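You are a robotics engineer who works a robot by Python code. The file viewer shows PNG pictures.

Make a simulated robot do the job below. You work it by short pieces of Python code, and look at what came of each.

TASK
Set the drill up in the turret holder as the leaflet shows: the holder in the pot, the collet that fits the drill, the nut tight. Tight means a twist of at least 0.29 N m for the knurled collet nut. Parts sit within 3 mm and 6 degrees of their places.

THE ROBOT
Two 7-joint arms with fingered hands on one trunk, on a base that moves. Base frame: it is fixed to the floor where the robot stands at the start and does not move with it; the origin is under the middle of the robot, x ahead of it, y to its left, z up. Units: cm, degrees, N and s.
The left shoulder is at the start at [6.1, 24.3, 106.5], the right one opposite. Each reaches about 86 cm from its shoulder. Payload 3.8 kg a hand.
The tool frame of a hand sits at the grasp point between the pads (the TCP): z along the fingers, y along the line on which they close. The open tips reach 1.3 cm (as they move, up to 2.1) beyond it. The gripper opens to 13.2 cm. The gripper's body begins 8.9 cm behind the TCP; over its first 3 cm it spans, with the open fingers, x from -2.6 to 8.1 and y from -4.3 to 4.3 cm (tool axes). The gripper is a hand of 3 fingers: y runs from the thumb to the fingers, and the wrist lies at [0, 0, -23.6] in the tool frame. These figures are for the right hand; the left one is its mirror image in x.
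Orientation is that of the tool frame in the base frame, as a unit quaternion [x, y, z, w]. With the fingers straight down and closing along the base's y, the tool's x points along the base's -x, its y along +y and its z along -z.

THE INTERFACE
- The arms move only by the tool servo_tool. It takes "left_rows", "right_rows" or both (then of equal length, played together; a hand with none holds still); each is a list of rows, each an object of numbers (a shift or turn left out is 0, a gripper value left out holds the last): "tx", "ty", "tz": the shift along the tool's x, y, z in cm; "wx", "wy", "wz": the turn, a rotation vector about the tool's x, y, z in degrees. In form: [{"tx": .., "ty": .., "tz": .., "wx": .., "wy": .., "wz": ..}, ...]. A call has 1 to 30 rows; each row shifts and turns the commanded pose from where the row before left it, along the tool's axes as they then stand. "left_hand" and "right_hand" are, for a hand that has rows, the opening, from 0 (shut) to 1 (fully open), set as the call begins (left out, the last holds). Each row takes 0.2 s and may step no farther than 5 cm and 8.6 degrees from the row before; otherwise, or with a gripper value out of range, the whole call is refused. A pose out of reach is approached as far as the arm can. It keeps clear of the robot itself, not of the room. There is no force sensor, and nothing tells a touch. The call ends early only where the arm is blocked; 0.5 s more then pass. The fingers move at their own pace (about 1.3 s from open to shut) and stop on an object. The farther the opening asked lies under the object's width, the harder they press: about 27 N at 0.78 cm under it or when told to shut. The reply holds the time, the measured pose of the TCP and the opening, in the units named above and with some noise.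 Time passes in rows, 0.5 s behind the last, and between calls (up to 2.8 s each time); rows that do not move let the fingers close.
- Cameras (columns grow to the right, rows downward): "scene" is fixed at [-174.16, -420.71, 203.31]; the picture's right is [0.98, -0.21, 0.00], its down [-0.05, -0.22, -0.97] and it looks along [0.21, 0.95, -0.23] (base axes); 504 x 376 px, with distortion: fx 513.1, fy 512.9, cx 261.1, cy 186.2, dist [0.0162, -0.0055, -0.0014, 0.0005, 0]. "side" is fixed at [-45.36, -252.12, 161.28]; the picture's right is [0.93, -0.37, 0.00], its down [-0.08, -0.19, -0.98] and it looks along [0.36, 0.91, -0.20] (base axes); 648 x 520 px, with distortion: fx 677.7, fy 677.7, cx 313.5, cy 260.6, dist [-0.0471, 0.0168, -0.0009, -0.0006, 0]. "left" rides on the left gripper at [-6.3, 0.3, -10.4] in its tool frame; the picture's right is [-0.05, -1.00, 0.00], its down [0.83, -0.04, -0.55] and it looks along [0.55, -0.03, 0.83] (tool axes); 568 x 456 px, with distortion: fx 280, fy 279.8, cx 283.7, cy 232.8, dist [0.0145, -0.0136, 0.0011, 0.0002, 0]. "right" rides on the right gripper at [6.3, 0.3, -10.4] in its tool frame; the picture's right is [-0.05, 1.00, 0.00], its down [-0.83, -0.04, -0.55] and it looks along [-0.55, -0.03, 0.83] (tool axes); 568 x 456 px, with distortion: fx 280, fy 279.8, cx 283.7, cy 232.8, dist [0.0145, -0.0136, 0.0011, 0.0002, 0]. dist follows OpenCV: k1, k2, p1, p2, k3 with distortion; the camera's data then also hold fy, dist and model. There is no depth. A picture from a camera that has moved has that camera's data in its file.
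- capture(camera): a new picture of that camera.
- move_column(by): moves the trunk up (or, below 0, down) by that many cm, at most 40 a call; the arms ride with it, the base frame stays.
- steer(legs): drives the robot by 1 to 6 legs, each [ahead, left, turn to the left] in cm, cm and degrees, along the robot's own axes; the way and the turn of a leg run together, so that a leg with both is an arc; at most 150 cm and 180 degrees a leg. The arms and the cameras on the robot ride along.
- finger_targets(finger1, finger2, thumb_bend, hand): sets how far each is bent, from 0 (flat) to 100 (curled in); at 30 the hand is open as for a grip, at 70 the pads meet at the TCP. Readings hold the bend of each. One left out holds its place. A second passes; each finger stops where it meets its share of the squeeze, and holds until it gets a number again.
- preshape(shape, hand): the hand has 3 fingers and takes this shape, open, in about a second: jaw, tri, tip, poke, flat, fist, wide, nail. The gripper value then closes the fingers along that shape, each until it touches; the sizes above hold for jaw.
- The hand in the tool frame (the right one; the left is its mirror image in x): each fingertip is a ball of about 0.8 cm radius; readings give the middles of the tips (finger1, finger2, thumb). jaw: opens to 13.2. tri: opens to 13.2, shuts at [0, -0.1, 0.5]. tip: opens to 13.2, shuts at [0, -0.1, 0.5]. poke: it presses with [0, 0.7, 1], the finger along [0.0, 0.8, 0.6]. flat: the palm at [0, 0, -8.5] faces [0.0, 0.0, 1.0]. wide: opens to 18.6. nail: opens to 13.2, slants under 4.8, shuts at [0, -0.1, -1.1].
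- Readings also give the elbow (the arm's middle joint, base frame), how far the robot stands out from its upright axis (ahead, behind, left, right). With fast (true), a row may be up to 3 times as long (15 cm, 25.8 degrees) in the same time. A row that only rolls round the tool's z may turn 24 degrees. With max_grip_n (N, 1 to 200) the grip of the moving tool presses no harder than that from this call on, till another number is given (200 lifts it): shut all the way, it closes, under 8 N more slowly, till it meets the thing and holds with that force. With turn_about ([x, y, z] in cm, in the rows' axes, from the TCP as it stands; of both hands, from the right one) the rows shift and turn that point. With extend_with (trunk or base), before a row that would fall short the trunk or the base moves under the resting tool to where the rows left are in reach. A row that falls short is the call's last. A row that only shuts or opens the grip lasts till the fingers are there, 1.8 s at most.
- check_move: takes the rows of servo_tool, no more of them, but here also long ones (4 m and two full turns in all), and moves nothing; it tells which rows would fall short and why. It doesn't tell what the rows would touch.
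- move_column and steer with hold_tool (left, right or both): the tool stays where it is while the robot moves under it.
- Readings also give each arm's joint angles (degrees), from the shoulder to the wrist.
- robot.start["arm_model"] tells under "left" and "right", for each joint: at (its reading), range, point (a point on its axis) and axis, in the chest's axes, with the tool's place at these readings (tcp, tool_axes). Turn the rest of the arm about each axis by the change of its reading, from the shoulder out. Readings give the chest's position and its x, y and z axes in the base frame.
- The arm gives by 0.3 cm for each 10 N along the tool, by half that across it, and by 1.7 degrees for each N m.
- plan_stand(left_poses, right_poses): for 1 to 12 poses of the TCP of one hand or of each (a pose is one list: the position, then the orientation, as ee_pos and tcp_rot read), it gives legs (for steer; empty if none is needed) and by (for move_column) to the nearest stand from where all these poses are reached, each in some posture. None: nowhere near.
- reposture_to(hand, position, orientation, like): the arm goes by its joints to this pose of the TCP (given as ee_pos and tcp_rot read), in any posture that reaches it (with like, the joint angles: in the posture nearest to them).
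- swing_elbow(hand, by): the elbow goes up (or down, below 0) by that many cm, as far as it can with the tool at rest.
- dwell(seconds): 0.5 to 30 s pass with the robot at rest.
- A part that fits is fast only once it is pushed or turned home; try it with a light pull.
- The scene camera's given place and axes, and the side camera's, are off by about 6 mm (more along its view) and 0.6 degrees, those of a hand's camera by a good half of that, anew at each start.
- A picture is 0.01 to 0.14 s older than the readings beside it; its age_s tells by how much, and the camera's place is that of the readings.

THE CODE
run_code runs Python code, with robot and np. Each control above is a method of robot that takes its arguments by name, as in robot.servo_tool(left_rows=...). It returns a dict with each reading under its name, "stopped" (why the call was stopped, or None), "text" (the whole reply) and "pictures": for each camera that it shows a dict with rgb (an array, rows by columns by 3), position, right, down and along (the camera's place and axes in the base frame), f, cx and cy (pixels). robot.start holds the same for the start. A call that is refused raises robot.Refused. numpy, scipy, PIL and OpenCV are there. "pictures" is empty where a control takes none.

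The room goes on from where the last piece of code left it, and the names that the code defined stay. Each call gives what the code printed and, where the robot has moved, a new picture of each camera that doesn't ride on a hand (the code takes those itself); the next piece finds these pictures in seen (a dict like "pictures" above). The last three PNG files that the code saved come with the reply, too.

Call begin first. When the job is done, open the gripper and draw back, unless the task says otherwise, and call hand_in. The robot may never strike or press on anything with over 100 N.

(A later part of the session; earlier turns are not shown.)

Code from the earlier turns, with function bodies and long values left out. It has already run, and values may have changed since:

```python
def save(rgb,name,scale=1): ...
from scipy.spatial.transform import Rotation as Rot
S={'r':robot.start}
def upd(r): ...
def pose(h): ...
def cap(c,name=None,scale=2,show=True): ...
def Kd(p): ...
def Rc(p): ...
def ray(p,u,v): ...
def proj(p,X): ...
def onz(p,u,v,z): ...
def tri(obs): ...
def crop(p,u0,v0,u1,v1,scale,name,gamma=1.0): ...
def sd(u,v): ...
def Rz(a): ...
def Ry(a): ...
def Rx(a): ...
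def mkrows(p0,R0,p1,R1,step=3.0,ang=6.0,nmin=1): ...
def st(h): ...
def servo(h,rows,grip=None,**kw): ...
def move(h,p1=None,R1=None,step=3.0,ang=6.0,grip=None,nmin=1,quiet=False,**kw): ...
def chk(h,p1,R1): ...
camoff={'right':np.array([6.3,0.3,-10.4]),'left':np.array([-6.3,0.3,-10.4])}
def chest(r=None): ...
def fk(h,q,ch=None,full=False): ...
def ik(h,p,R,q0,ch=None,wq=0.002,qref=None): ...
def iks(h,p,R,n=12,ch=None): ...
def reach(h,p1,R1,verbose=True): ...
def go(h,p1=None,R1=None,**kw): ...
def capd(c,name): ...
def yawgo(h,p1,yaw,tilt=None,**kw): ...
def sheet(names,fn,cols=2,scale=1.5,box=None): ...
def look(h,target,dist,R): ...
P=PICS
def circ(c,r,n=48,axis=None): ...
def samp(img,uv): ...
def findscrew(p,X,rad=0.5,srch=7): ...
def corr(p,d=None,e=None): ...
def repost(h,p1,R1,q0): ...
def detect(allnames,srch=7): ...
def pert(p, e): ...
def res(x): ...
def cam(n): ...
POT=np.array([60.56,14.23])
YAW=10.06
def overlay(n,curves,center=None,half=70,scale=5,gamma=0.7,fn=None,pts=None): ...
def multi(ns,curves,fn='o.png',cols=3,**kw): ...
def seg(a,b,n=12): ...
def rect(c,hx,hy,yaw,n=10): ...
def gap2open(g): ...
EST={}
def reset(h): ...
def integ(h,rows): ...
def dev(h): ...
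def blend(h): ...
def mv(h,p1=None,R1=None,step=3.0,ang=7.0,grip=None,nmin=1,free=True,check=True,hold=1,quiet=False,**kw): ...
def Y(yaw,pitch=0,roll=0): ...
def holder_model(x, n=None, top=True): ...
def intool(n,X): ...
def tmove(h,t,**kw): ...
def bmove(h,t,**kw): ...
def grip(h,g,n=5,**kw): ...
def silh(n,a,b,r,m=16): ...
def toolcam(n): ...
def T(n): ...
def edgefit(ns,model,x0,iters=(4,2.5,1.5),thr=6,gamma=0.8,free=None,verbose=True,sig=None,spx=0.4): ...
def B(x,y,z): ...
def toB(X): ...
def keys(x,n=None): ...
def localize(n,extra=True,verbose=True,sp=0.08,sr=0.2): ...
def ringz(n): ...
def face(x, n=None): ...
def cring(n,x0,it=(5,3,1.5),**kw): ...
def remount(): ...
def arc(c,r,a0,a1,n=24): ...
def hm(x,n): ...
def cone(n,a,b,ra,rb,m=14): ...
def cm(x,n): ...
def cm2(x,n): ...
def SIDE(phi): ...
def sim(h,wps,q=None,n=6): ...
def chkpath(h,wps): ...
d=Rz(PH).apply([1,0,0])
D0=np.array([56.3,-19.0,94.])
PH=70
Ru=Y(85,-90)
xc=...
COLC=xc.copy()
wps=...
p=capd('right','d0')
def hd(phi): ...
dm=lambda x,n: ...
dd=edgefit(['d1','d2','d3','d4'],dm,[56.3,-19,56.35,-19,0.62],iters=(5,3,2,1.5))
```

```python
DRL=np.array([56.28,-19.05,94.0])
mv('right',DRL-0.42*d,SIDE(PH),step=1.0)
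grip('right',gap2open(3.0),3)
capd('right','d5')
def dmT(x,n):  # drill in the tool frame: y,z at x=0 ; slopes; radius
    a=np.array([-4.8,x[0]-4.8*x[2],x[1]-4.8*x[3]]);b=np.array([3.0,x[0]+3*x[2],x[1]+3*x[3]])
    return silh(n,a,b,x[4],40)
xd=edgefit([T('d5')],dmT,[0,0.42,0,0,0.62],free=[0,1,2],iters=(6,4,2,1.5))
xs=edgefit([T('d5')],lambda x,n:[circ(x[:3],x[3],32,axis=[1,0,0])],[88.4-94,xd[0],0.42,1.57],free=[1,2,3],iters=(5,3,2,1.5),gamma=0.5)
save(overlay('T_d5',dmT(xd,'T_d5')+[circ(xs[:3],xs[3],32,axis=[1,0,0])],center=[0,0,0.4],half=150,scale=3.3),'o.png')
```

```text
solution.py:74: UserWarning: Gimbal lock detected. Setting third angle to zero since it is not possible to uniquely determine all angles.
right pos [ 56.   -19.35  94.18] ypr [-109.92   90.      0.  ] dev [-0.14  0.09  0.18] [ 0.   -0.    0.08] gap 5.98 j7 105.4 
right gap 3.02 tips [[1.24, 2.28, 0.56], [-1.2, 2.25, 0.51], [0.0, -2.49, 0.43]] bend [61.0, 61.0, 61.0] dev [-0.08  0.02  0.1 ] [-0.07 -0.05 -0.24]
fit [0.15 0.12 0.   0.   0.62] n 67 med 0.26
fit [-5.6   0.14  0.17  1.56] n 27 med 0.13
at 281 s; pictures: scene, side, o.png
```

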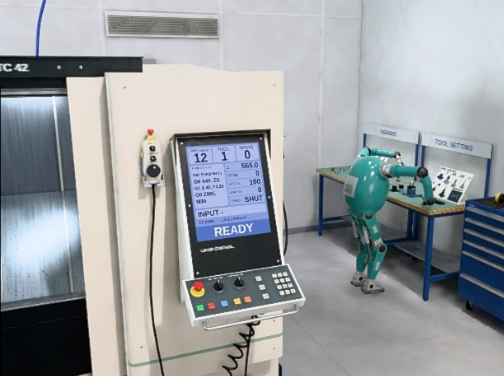

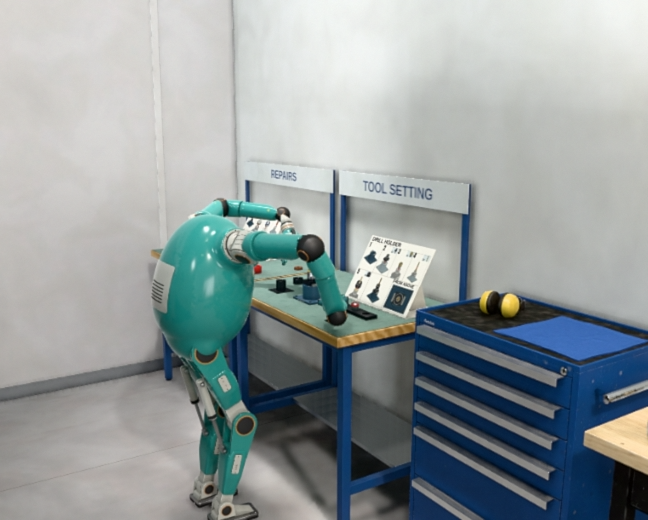

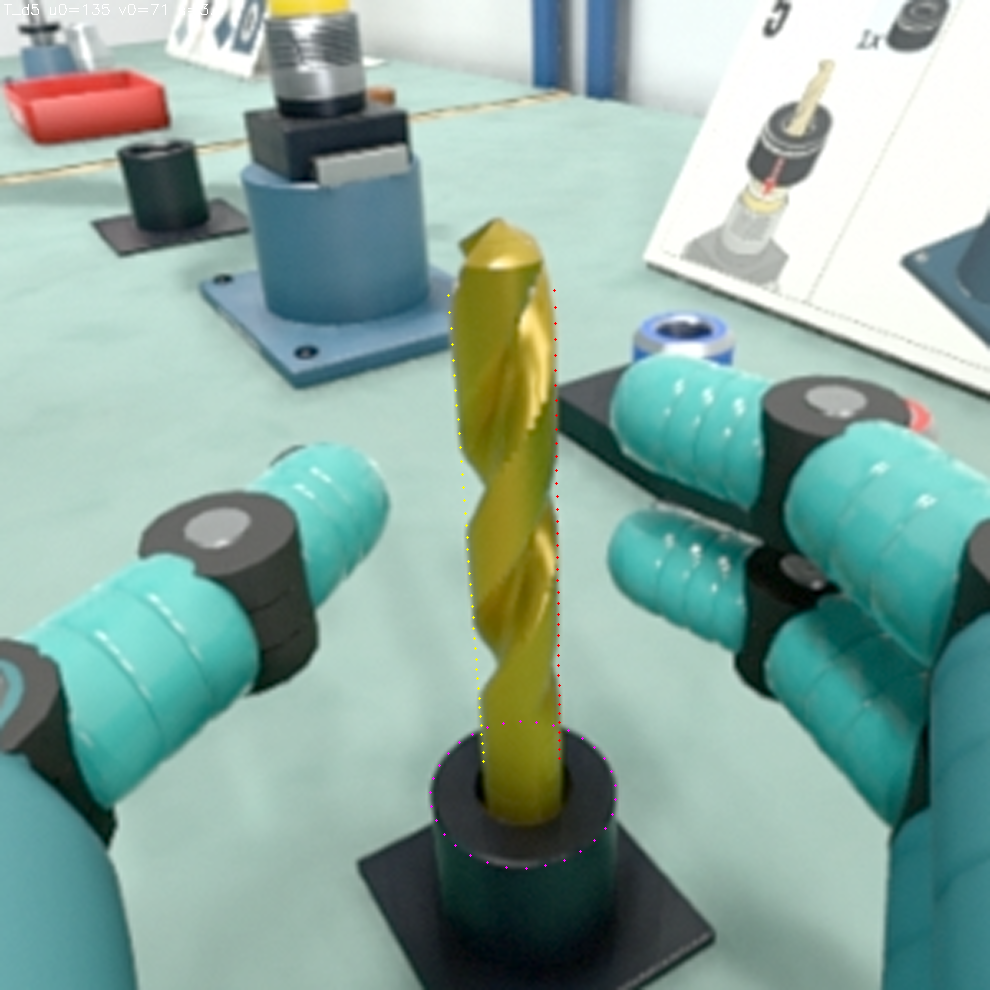

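```python
import warnings;warnings.filterwarnings('ignore')
tmove('right',[0,0.2,-0.18])
capd('right','d6')
xd=edgefit([T('d6')],dmT,[-0.05,0.42,0,0,0.62],free=[0,1,2],iters=(4,2,1.5))
xs=edgefit([T('d6')],lambda x,n:[circ(x[:3],x[3],32,axis=[1,0,0])],[88.4-94,xd[0],0.42,1.57],free=[1,2,3],iters=(5,3,2,1.5),gamma=0.5)
grip('right',gap2open(1.8),3)
grip('right',0,8,max_grip_n=8)
capd('right','d7')
xd2=edgefit([T('d7')],dmT,[-0.05,0.42,0,0,0.62],free=[0,1,2],iters=(4,2,1.5))
tips=S['r']['right_fingertips']
def ballc(n,c,r):
    v=np.array(c)-cam(n)['position'];return circ(c,r,24,axis=v/np.linalg.norm(v))
save(np.hstack([overlay('T_d6',dmT(xd,'T_d6'),center=[0,0,0.4],half=130,scale=3.2),overlay('T_d7',dmT(xd2,'T_d7')+[ballc('T_d7',t,0.8) for t in tips],center=[0,0,0.4],half=130,scale=3.2)]),'o.png')
```

```text
right pos [ 56.1  -19.63  94.07] ypr [-73.45  89.74  36.58] dev [-0.11  0.02 -0.  ] [-0.25 -0.07 -0.06] gap 2.95 j7 105.8 
fit [0.03 0.33 0.   0.   0.62] n 63 med 0.2
fit [-5.6   0.02  0.36  1.56] n 28 med 0.12
right gap 1.74 tips [[1.25, 1.6, 0.48], [-1.14, 1.72, 0.49], [0.06, -1.83, 0.34]] bend [65.0, 64.0, 65.0] dev [-0.09  0.02 -0.  ] [-0.   -0.03  0.  ]
right gap 0.77 tips [[1.23, 1.34, 0.63], [-1.25, 1.29, 0.46], [-0.01, -1.21, 0.39]] bend [67.0, 67.0, 68.0] dev [-0.05  0.02 -0.  ] [0.13 0.07 0.  ]
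fit [0.04 0.54 0.   0.   0.62] n 64 med 0.39
at 285 s; pictures: scene, side, o.png
```

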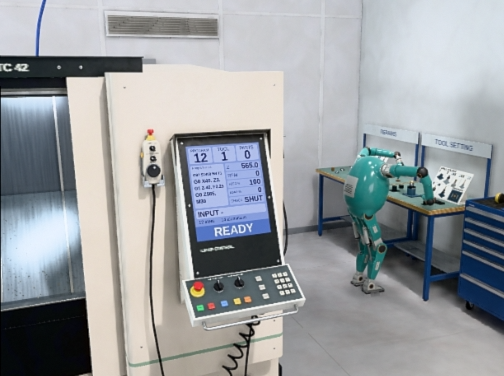

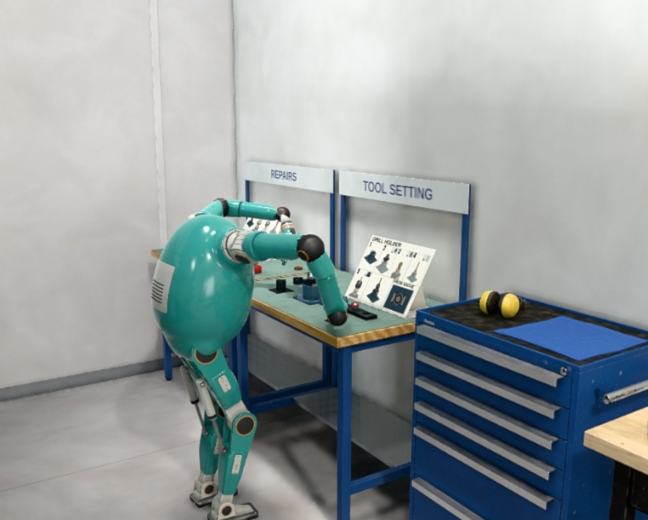

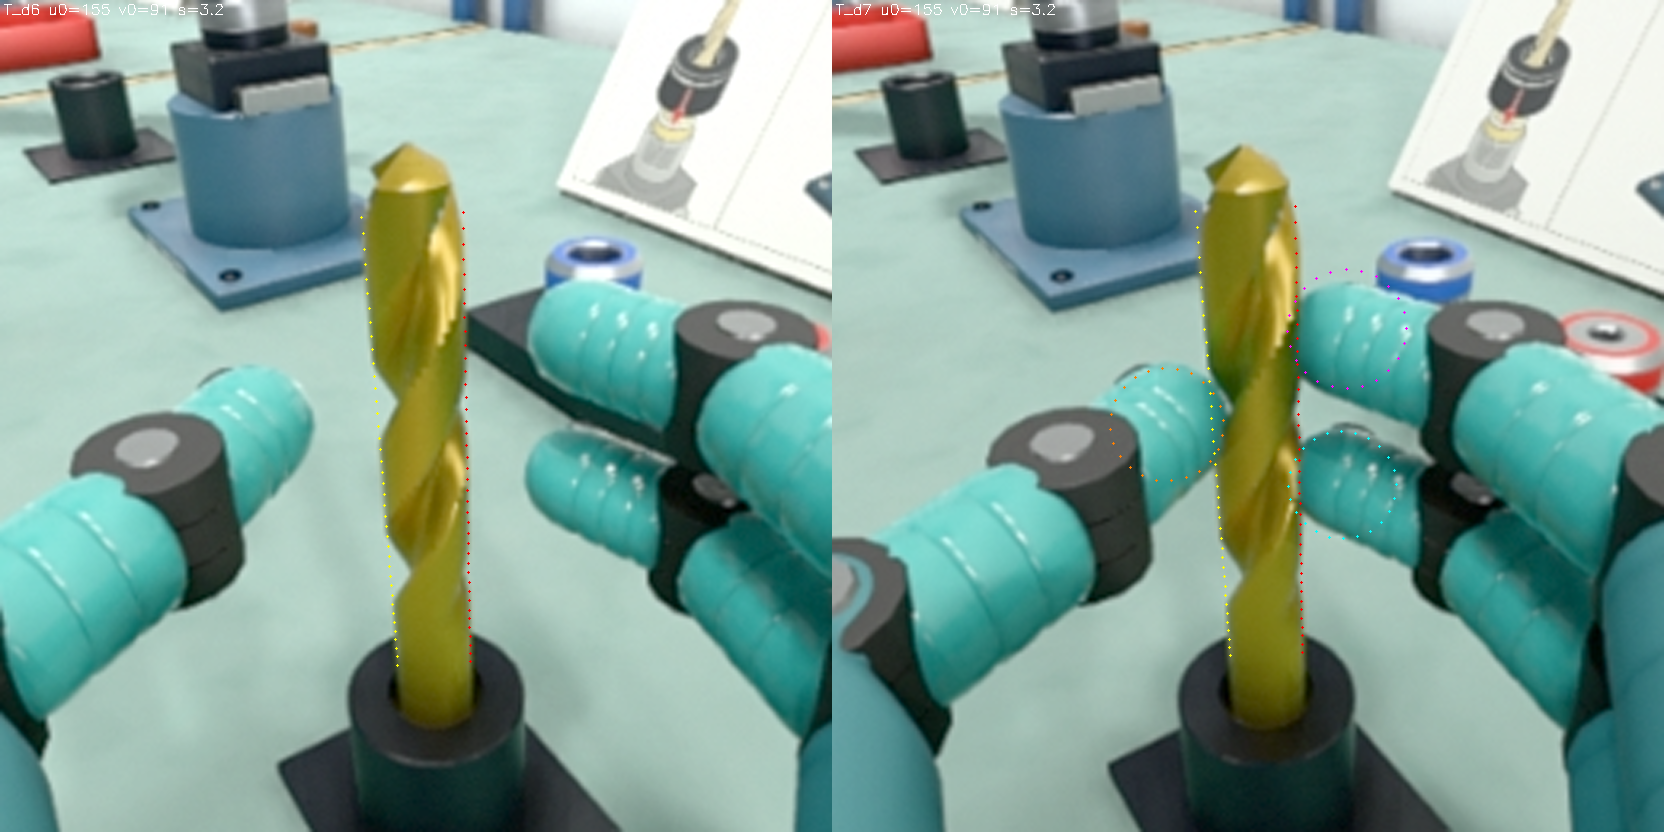

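```python
bmove('right',[0,0,1.0],step=0.3,check=False)
capd('right','d8')
bmove('right',[0,0,1.2],step=0.3,check=False)
capd('right','d9')
print(S['r']['right_fingertips'])
save(np.hstack([overlay(T(n),dmT(xd2,'T_d7'),center=[0,0,0.4],half=150,scale=2.8)[:,140:700] for n in ['d7','d8','d9']]),'o.png')
```

```text
right pos [ 56.17 -19.69  95.03] ypr [-145.05   89.92  -34.95] dev [-0.01 -0.05 -0.04] [ 0.02  0.08 -0.11] gap 0.77 j7 107.0 
right pos [ 56.27 -19.67  96.34] ypr [-54.99  89.92  54.99] dev [ 0.09 -0.02  0.08] [-0.01 -0.05  0.02] gap 0.79 j7 108.6 
[[1.23, 1.34, 0.63], [-1.25, 1.29, 0.46], [0.01, -1.32, 0.35]]
at 289 s; pictures: scene, side, o.png
```

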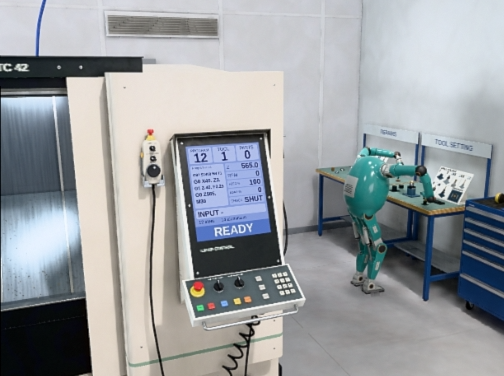

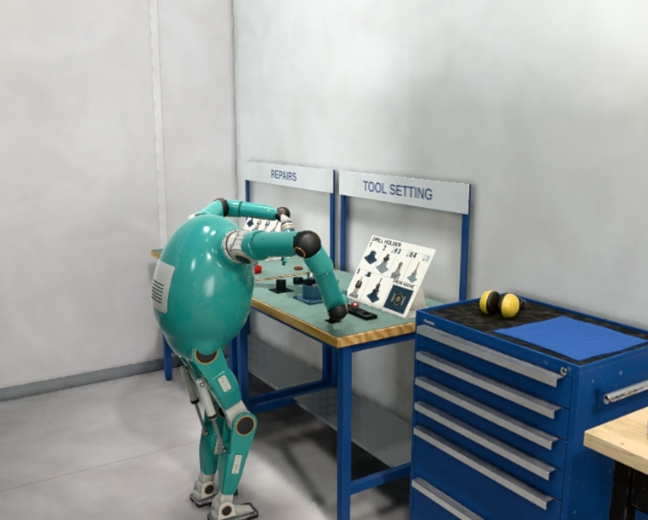

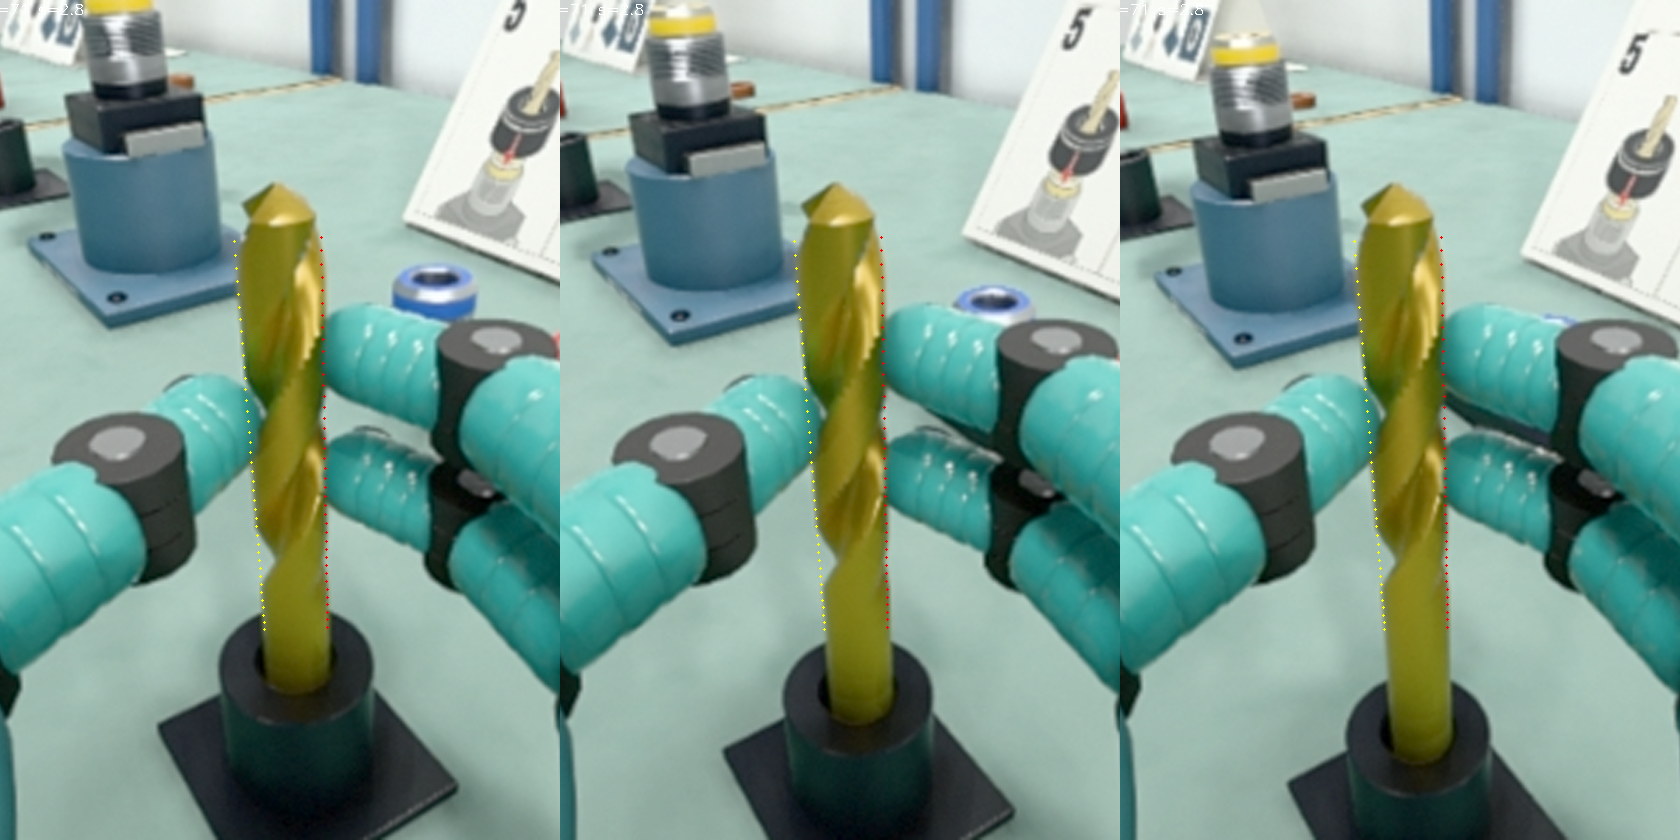

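```python
bmove('right',[0,0,3],step=0.5,check=False)
def obsL(head,dist=22.5,z=105.5,tilt=38):
    R=Y(head+180,tilt);return np.r_[POT,z]-dist*hd(head)-R.apply(camoff['left']),R
for head in [-60,-45,-35]:
    print(head,reach('left',*obsL(head)))
sim('left',[obsL(-60),obsL(-45),obsL(-35)])
capd('right','d10')
save(overlay(T('d10'),dmT(xd2,'T_d7'),center=[-2,0,0.4],half=170,scale=2.8),'o.png')
```

```text
right pos [ 56.12 -19.63  99.24] ypr [-81.62  89.82  28.49] dev [-0.08  0.03 -0.04] [-0.12 -0.02 -0.09] gap 0.79 j7 113.0 
-60 True
-45 True
-35 True
[ 55.25  24.02 101.18] [ 96.46  84.3  -80.33 124.78 -73.18  42.69  76.77] err 0.01 elbow [ 27.19  57.61 124.51]
[ 52.9   22.31 101.18] [ 99.1   84.87 -81.34 137.69 -98.6   43.28 117.09] err 0.01 elbow [ 26.97  57.51 125.28]
[ 51.61  20.86 101.18] [  97.68   80.67  -77.08  144.   -111.77   52.83  141.6 ] err 0.09 elbow [ 29.07  56.74 124.55]
at 291 s; pictures: scene, side, o.png
```

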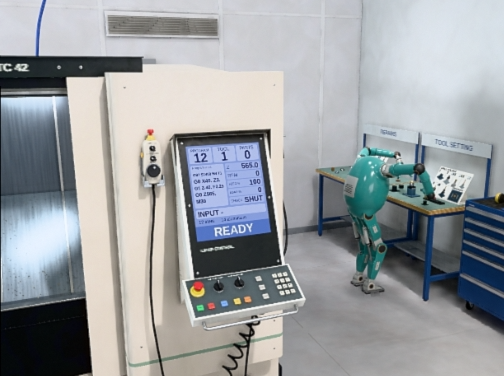

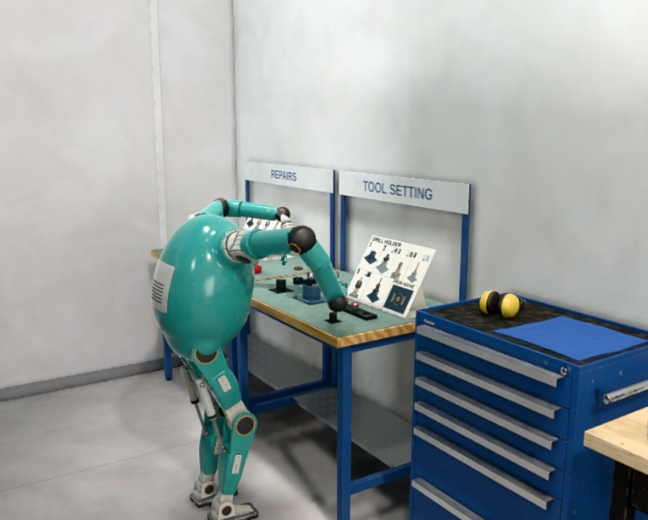

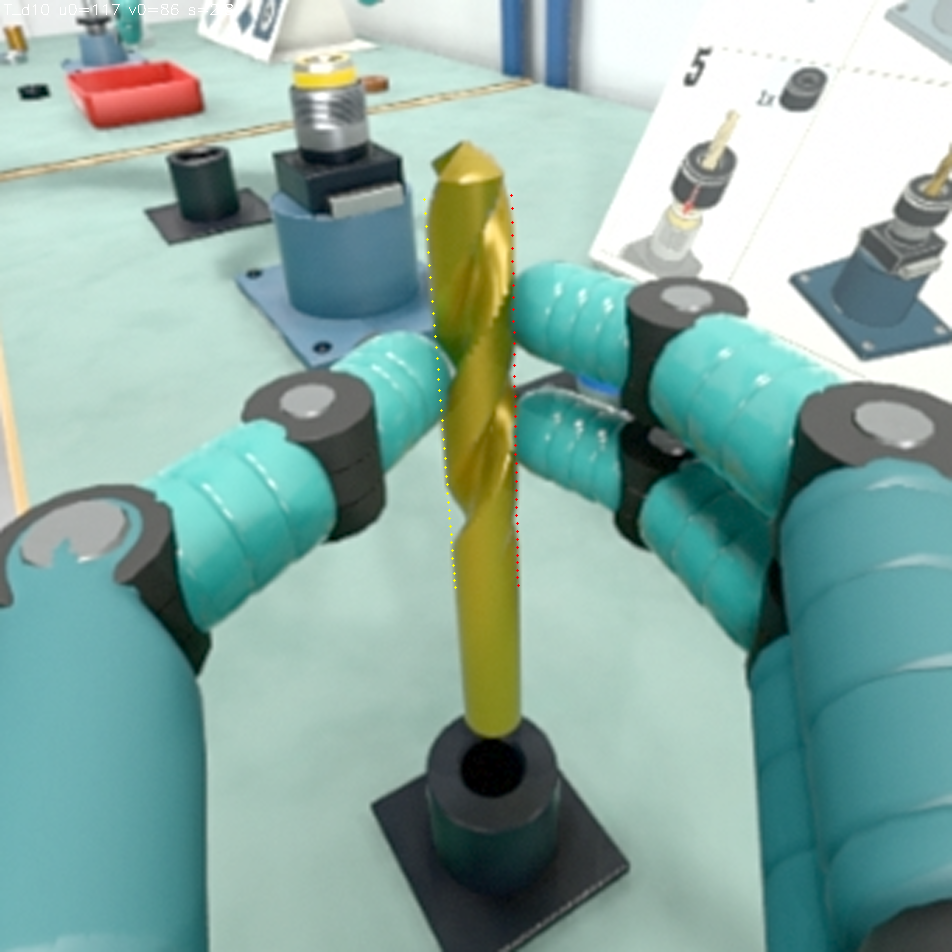

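```python
mv('left',*obsL(-60));mv('left',*obsL(-45))
mv('right',EST['right']['p']*[1,1,0]+[0,0,110.5],step=1.5)
Rd=SIDE(PH)
tgt=np.r_[COLC[:2],110.5]-Rd.apply([0,0.04,0.42])
mv('right',tgt,Rd,step=1.5,ang=4)
mv('right',tgt-[0,0,1.5],Rd,step=0.5)
capd('right','e0');capd('left','f0');localize('e0');localize('f0')
sheet(['e0','f0'],'a.png',2,1.5);st('right')
```

```text
left pos [ 55.19  23.93 101.11] ypr [120.33  38.16  -0.09] dev [-0.06 -0.09 -0.07] [-0.11 -0.15  0.39] gap 13.17 j7 77.0 
left pos [ 52.91  22.37 101.34] ypr [134.93  38.25  -0.08] dev [0.01 0.06 0.16] [-0.13 -0.23 -0.02] gap 13.17 j7 116.4 
right pos [ 56.23 -19.68 110.55] ypr [ 61.57  89.82 171.56] dev [ 0.05 -0.03  0.05] [ 0.24 -0.07  0.03] gap 0.8 j7 132.8 
right pos [ 60.19  13.88 110.53] ypr [  80.04   89.77 -170.04] dev [-0.18  0.08  0.03] [ 0.23 -0.04  0.08] gap 0.84 j7 47.1 
right pos [ 60.47  13.85 108.84] ypr [-100.02   89.89   10.02] dev [ 0.1   0.05 -0.16] [-0.11  0.02 -0.04] gap 0.78 j7 47.8 
e0 screws [1] e [-0.   -0.01 -0.01 -0.03  0.    0.01] res [0.   0.01]
f0 screws [0, 1, 2] e [ 0.01  0.03 -0.07  0.06  0.1   0.02] res [ 0.01  0.    0.09  0.04 -0.09 -0.12]
right pos [ 60.44  13.86 108.86] ypr [-100.07   89.77   10.07] gap 0.78 q [ 96.4  69.7 -95.8 130.1 128.4  30.8  47.8] t 302.4 stopped None
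at 302 s; pictures: scene, side, a.png
```

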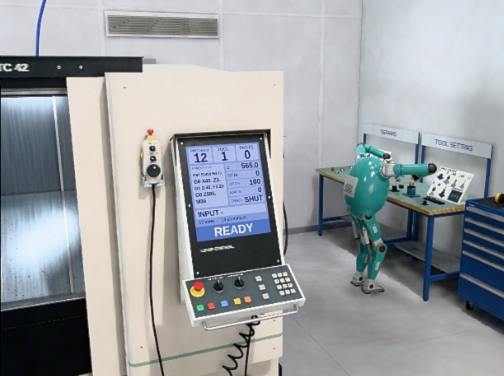

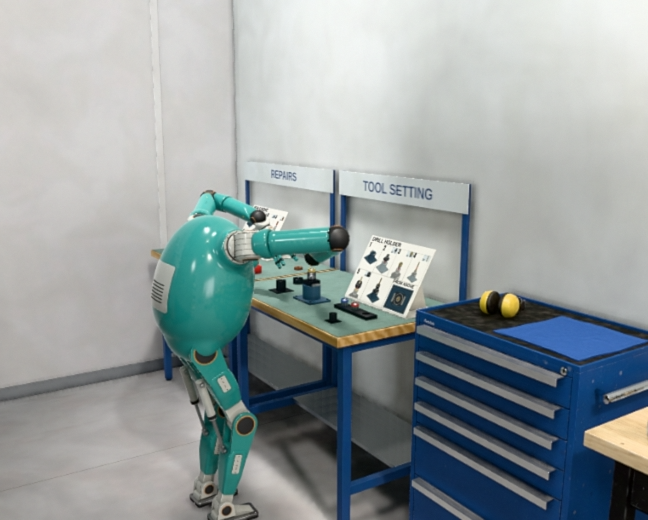

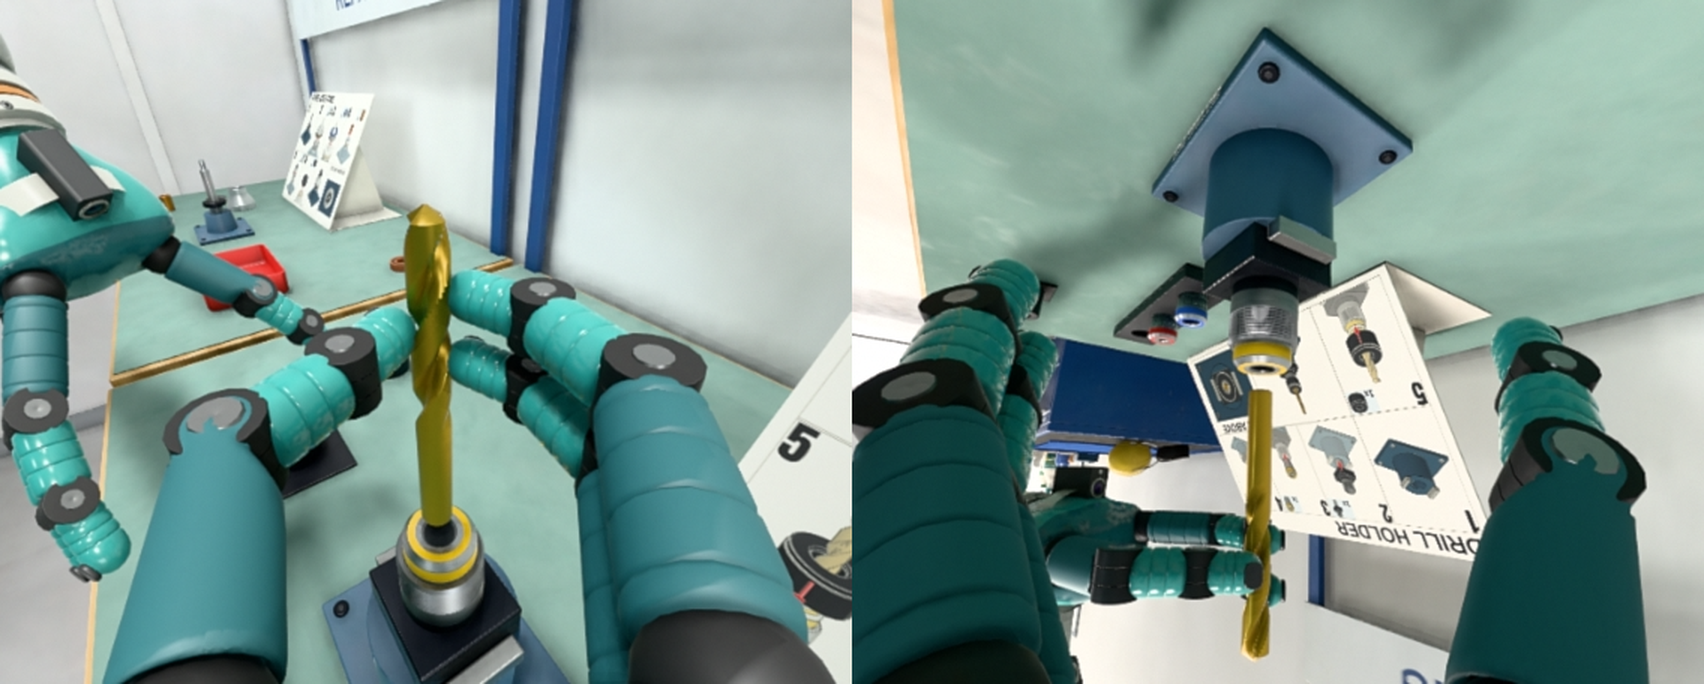

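```python
def lat(n):
    v=COLC-np.array(cam(n)['position']);v[2]=0;v/=np.linalg.norm(v);return np.cross([0,0,1],v),v
def measure_drill(pairs,zb,show=True):
    A=[];b0=[];b1=[];ims=[]
    for n in pairs:
        l,v=lat(n)
        if P[n]['cam']=='left':
            cm_=lambda x,n:silh(n,COLC+l*x[0]-[0,0,0.45],COLC+l*x[0]-[0,0,1.0],x[2],8)+[circ(COLC+l*x[0]+[0,0,x[1]],1.38,32)]
            xc_=edgefit([n],cm_,[0,0,1.7],iters=(3,2,1.5),verbose=False)
        else:
            hdg=np.degrees(np.arctan2(-v[1],-v[0]))-YAW
            cm_=lambda x,n:[arc(COLC+l*x[0]+v*x[1],1.38,hdg-130,hdg+130,40),arc(COLC+l*x[0]+v*x[1],1.05,hdg-120,hdg+120,30)]
            xc_=edgefit([n],cm_,[0,0,1.7],free=[0,1],iters=(3,2,1.5),verbose=False)
        z0=max(zb+0.3,99.4);z1=zb+11.5
        def dm_(x,n):
            f=lambda z:np.r_[COLC[:2],z]+l*(x[0]+x[1]*(z-zb))
            return silh(n,f(z0),f(max(zb+4.5,z0+0.8)),x[2],24)+silh(n,f(zb+5),f(z1),x[2],24)
        x=edgefit([n],dm_,[xc_[0],0,0.62],iters=(4,3,2,1.2),verbose=False)
        print(n,'collet',xc_,'drill bottom lat %.3f slope deg %.2f r %.3f'%(x[0],np.degrees(x[1]),x[2]),'rel %.3f'%(x[0]-xc_[0]))
        A.append(l[:2]);b0.append(x[0]-xc_[0]);b1.append(x[1])
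        im=overlay(n,dm_(x,n)+cm_(xc_,n),center=[*COLC[:2],(zb+6+97)/2+0.5],half=100,scale=4.5,gamma=0.8)[:,200:700]
        ims.append(im[::-1,::-1] if P[n]['cam']=='left' else im)
    o=np.linalg.lstsq(np.array(A),np.array(b0),rcond=None)[0];s_=np.linalg.lstsq(np.array(A),np.array(b1),rcond=None)[0]
    print('offset',o,'tilt deg',np.degrees(s_))
    if show: save(np.hstack(ims),'o.png')
    return o,s_
# bottom height from left view
l,v=lat('f0')
xb_=edgefit(['f0'],lambda x,n:[arc([*COLC[:2],x[0]],0.6,135-YAW-50,135-YAW+50,10)],[100.3],iters=(6,3,2))
zb=xb_[0]
o,s_=measure_drill(['e0','f0'],zb)
```

```text
fit [100.28] n 10 med 0.04
e0 collet [-0.05  0.04  1.7 ] drill bottom lat 0.007 slope deg -0.69 r 0.619 rel 0.059
f0 collet [ 0.05 -0.02  1.74] drill bottom lat -0.001 slope deg 1.33 r 0.602 rel -0.055
offset [-0.07 -0.01] tilt deg [1.02 0.86]
at 302 s; pictures: o.png
```

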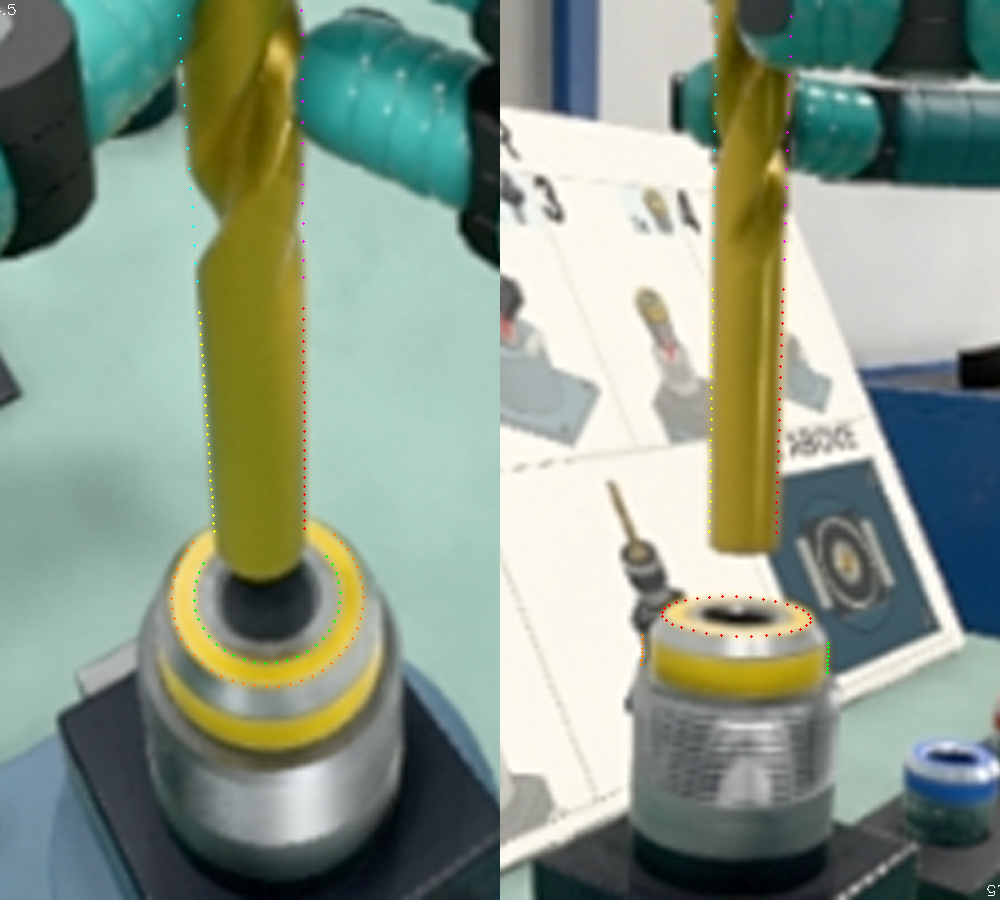

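```python
def align(h,pivot,o,s_,dz=0,**kw):
    e=EST[h];Rw=Rot.from_rotvec([s_[1],-s_[0],0]);pivot=np.array(pivot,float)
    return mv(h,pivot+Rw.apply(e['p']-pivot)-np.r_[o,0]+[0,0,dz],Rw*e['R'],free=False,step=0.4,**kw)
def measure_drill(pairs,zb,show=True):
    A=[];b0=[];b1=[];ims=[]
    for n in pairs:
        l,v=lat(n)
        hdg=np.degrees(np.arctan2(-v[1],-v[0]))-YAW
        if P[n]['cam']=='left':
            f=lambda x,z:np.r_[COLC[:2],z]+l*x[0]
            cm_=lambda x,n:silh(n,f(x,97.3),f(x,95.0),2.0,12)+silh(n,f(x,98.5),f(x,98.05),1.7,5)
            xc_=edgefit([n],cm_,[0,0,1.7],free=[0],iters=(1.5,1.2),verbose=False)
        else:
            cm_=lambda x,n:[arc(COLC+l*x[0]+v*x[1],1.38,hdg-130,hdg+130,40),arc(COLC+l*x[0]+v*x[1],1.05,hdg-120,hdg+120,30)]
            xc_=edgefit([n],cm_,[0,0,1.7],free=[0,1],iters=(3,2,1.5),verbose=False)
        z0=max(zb+0.3,99.6);z1=zb+11.5
        def dm_(x,n):
            f=lambda z:np.r_[COLC[:2],z]+l*(x[0]+x[1]*(z-zb))
            return silh(n,f(z0),f(max(zb+4.5,z0+0.8)),x[2],24)+silh(n,f(zb+5),f(z1),x[2],24)
        x=edgefit([n],dm_,[xc_[0],0,0.62],iters=(3,2,1.2),verbose=False)
        print(n,'collet',xc_,'drill bottom lat %.3f slope deg %.2f r %.3f'%(x[0],np.degrees(x[1]),x[2]),'rel %.3f'%(x[0]-xc_[0]))
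        A.append(l[:2]);b0.append(x[0]-xc_[0]);b1.append(x[1])
        im=overlay(n,dm_(x,n)+cm_(xc_,n),center=[*COLC[:2],(zb+6+97)/2+0.5],half=100,scale=4.5,gamma=0.8)[:,200:700]
        ims.append(im[::-1,::-1] if P[n]['cam']=='left' else im)
    o=np.linalg.lstsq(np.array(A),np.array(b0),rcond=None)[0];s_=np.linalg.lstsq(np.array(A),np.array(b1),rcond=None)[0]
    print('offset',o,'tilt deg',np.degrees(s_))
    if show: save(np.hstack(ims),'o.png')
    return o,s_
o,s_=measure_drill(['e0','f0'],zb)
align('right',[*COLC[:2],zb],o,s_*0.9,dz=-0.9);zb-=0.9
capd('right','e1');capd('left','f1');localize('e1');localize('f1')
o,s_=measure_drill(['e1','f1'],zb)
```

```text
e0 collet [-0.05  0.04  1.7 ] drill bottom lat 0.007 slope deg -0.69 r 0.619 rel 0.060
f0 collet [0.02 0.   1.7 ] drill bottom lat -0.002 slope deg 1.33 r 0.602 rel -0.026
offset [-0.06  0.02] tilt deg [1.01 0.86]
right pos [ 60.4   13.64 108.06] ypr [ 46.35  89.17 156.27] dev [ 0.06 -0.05  0.05] [-0.13  0.33  0.09] gap 0.79 j7 48.2 
e1 screws [1] e [-0.02 -0.09 -0.05 -0.24  0.02  0.06] res [0.01 0.08]
f1 screws [0, 1, 2] e [ 0.01  0.02 -0.07  0.07  0.1  -0.  ] res [ 0.   -0.02  0.08  0.06 -0.08 -0.11]
e1 collet [-0.05  0.12  1.7 ] drill bottom lat -0.036 slope deg 0.14 r 0.621 rel 0.017
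f1 collet [0.04 0.   1.7 ] drill bottom lat 0.007 slope deg 0.13 r 0.602 rel -0.028
offset [-0.02 -0.02] tilt deg [-0.06  0.25]
at 304 s; pictures: scene, side, o.png
```

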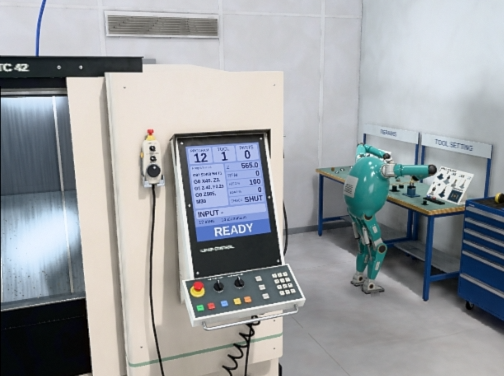

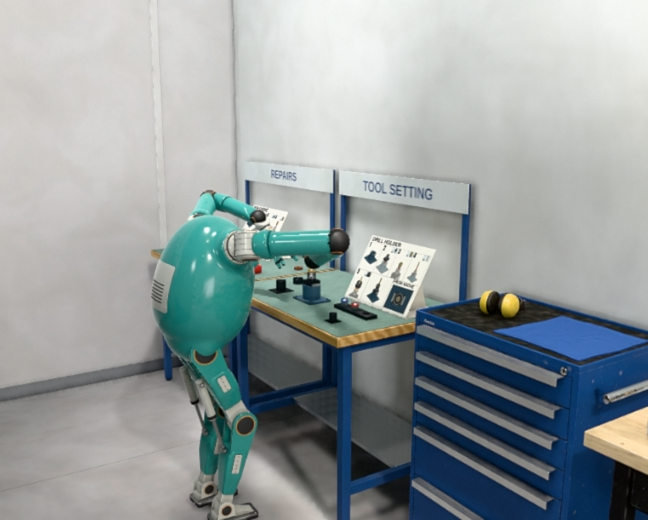

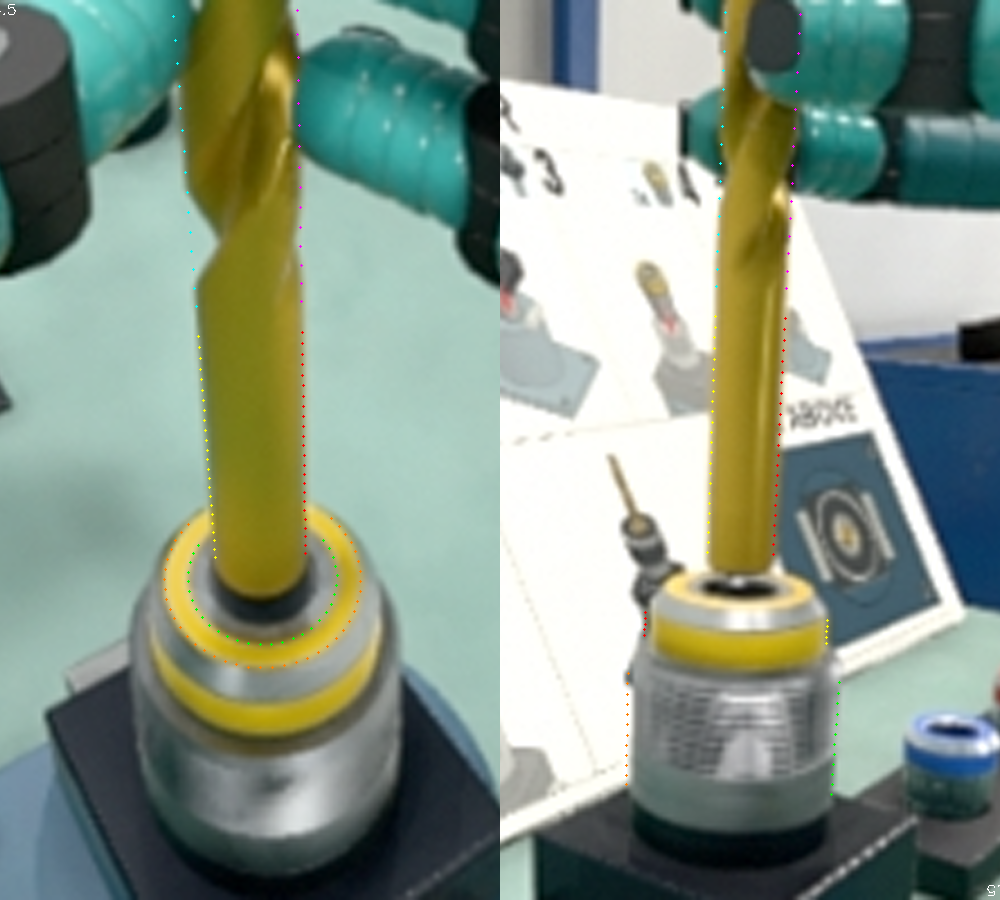

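```python
def tip_px(n):
    a=P[n]['rgb'][110:260,250:320].astype(int)
    m=(a[:,:,0]-a[:,:,2]>45)&(a[:,:,1]-a[:,:,2]>30)&(a[:,:,0]>a[:,:,1]-12)
    rows=np.where(m.sum(1)>=2)[0];r0=rows[0]
    return r0+110,round(float(np.where(m[r0+12])[0].mean()+250),1)
print(tip_px('d7'),tip_px('d10'),tip_px('e0'),tip_px('e1'))
t0=tip_px('e1')
for dz in [0.3,0.3,0.3,0.4,0.5,0.5,0.5]:
    bmove('right',[0,0,-dz],step=0.2,free=False,check=False);zb-=dz
    P['tmp']=dict(cap('right',show=False),cam='right');t=tip_px('tmp');print('   zb',round(zb,2),'tip',t)
    if dev('right')[0][2]>0.25 or t[0]<t0[0]-2: print('resistance');break
capd('right','e2');capd('left','f2');localize('e2');localize('f2')
o,s_=measure_drill(['e2','f2'],zb)
```

```text
(np.int64(137), 285.5) (np.int64(114), nan) (np.int64(136), 285.0) (np.int64(136), 284.5)
right pos [ 60.42  13.7  107.89] ypr [ 46.35  89.17 156.27] dev [0.08 0.01 0.18] [-0.13  0.33  0.09] gap 0.79 j7 48.4 
   zb 99.08 tip (np.int64(136), 284.5)
right pos [ 60.44  13.61 107.41] ypr [ 40.18  89.11 150.21] dev [ 0.1  -0.08 -0.  ] [-0.15  0.22 -0.02] gap 0.79 j7 48.5 
   zb 98.78 tip (np.int64(136), 284.5)
right pos [ 60.51  13.59 107.26] ypr [ 45.25  89.09 155.36] dev [ 0.17 -0.1   0.15] [-0.08  0.27 -0.09] gap 0.79 j7 48.6 
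   zb 98.48 tip (np.int64(136), 285.0)
right pos [ 60.38  13.71 106.77] ypr [ 46.24  89.17 156.38] dev [0.04 0.02 0.06] [-0.13  0.34 -0.13] gap 0.79 j7 48.6 
   zb 98.08 tip (np.int64(136), 285.0)
right pos [ 60.5   13.6  106.29] ypr [ 44.5   89.01 154.42] dev [ 0.16 -0.09  0.08] [-0.04  0.2   0.09] gap 0.76 j7 48.8 
   zb 97.58 tip (np.int64(136), 285.0)
right pos [ 60.51  13.64 105.74] ypr [ 40.72  89.19 150.71] dev [ 0.17 -0.05  0.03] [-0.2   0.29  0.03] gap 0.76 j7 48.9 
   zb 97.08 tip (np.int64(136), 285.0)
right pos [ 60.51  13.76 105.33] ypr [ 44.5   89.01 154.42] dev [0.17 0.07 0.12] [-0.04  0.2   0.09] gap 0.76 j7 49.0 
   zb 96.58 tip (np.int64(136), 285.0)
e2 screws [1] e [ 0.01 -0.03 -0.02 -0.08 -0.03  0.01] res [0.02 0.03]
f2 screws [0, 1, 2] e [ 0.01  0.02 -0.07  0.08  0.1   0.01] res [ 0.02 -0.03  0.05  0.06 -0.06 -0.1 ]
e2 collet [-0.03  0.08  1.7 ] drill bottom lat -0.056 slope deg -0.07 r 0.624 rel -0.023
f2 collet [0.03 0.   1.7 ] drill bottom lat 0.000 slope deg 0.47 r 0.632 rel -0.030
offset [ 0.01 -0.05] tilt deg [0.23 0.43]
at 311 s; pictures: scene, side, o.png
```

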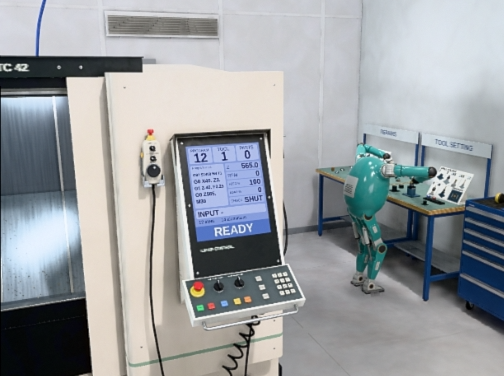

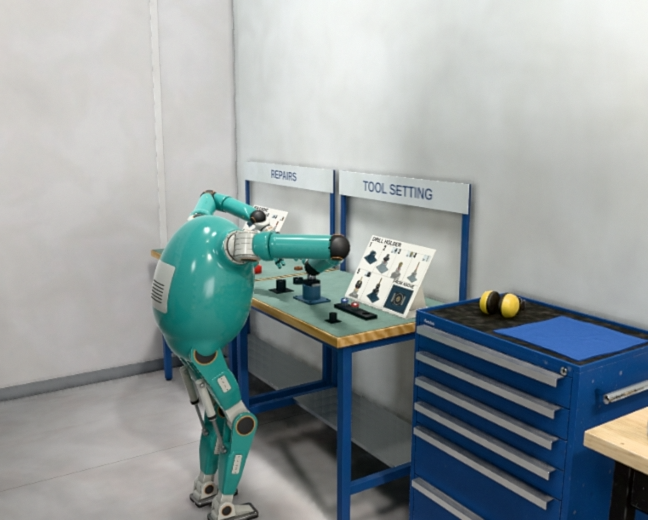

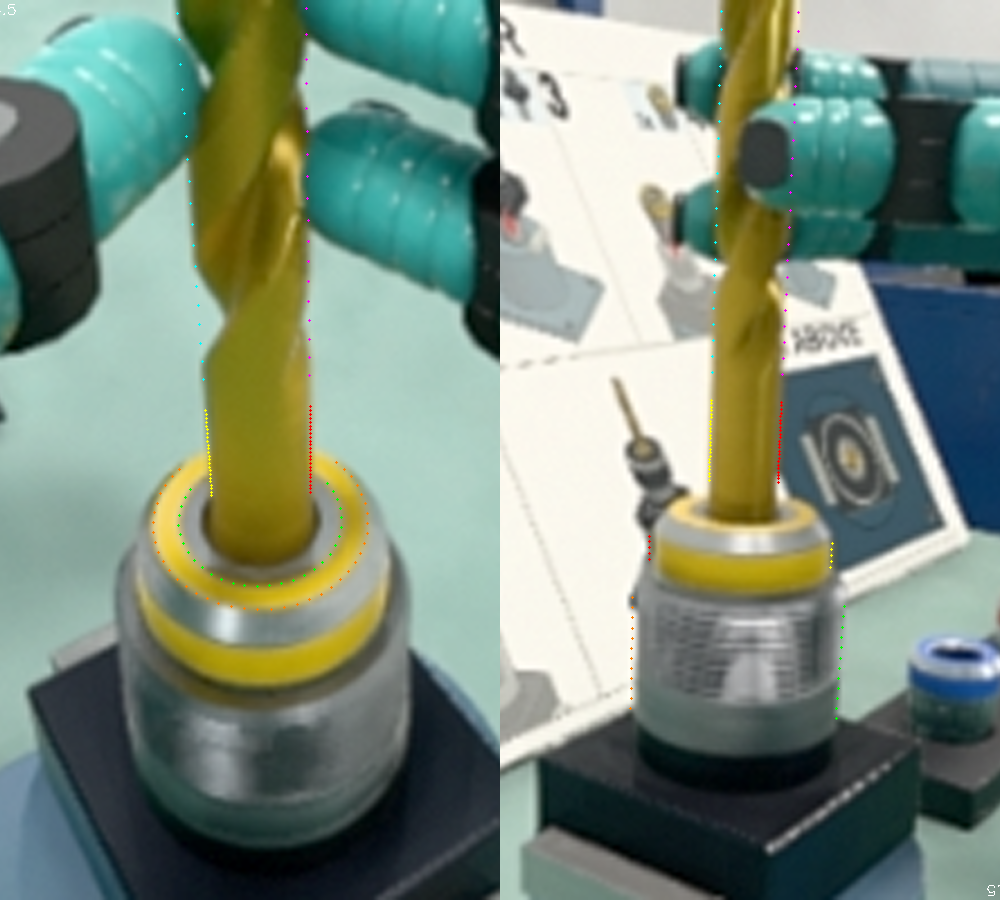

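```python
for dz in [0.4,0.4,0.3,0.3,0.3,0.3,0.3,0.3,0.3,0.3,0.3]:
    bmove('right',[0,0,-dz],step=0.2,free=False,check=False);zb-=dz
    P['tmp']=dict(cap('right',show=False),cam='right');t=tip_px('tmp');print('   zb',round(zb,2),'tip',t)
    if dev('right')[0][2]>0.3 or t[0]<t0[0]-3: print('resistance');break
capd('right','e3');capd('left','f3');localize('e3');localize('f3')
save(np.hstack([overlay('e3',[],center=[*COLC[:2],102],half=150,scale=3,gamma=0.8)[:,150:750],overlay('f3',[],center=[*COLC[:2],101],half=100,scale=4.5,gamma=0.8)[::-1,::-1][:,150:750]]),'o.png')
```

```text
right pos [ 60.41  13.67 104.94] ypr [ 47.48  89.25 157.58] dev [ 0.07 -0.02  0.13] [-0.18  0.4  -0.09] gap 0.76 j7 49.1 
   zb 96.18 tip (np.int64(136), 285.0)
right pos [ 60.42  13.69 104.53] ypr [ 45.25  89.09 155.36] dev [0.08 0.   0.12] [-0.08  0.27 -0.09] gap 0.76 j7 49.3 
   zb 95.78 tip (np.int64(136), 285.0)
right pos [ 60.5   13.82 104.24] ypr [ 45.25  89.09 155.36] dev [0.16 0.13 0.13] [-0.08  0.27 -0.09] gap 0.76 j7 49.3 
   zb 95.48 tip (np.int64(136), 285.0)
right pos [ 60.46  13.65 103.9 ] ypr [ 46.17  89.17 156.45] dev [ 0.12 -0.04  0.09] [-0.13  0.34 -0.27] gap 0.76 j7 49.4 
   zb 95.18 tip (np.int64(136), 285.0)
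right pos [ 60.43  13.74 103.67] ypr [ 42.61  88.77 152.58] dev [0.09 0.05 0.16] [0.1  0.   0.05] gap 0.76 j7 50.9 
   zb 94.88 tip (np.int64(135), 285.0)
right pos [ 60.39  13.74 103.6 ] ypr [ 41.38  88.53 151.3 ] dev [0.05 0.05 0.39] [ 0.24 -0.2   0.09] gap 0.76 j7 51.1 
   zb 94.58 tip (np.int64(134), 285.0)
resistance
e3 screws [1] e [ 0.03 -0.1  -0.07 -0.23 -0.09  0.04] res [0.05 0.08]
f3 screws [0, 1, 2] e [-0.01  0.02 -0.07  0.05  0.06  0.02] res [ 0.07  0.01  0.04 -0.04 -0.1  -0.03]
at 317 s; pictures: scene, side, o.png
```

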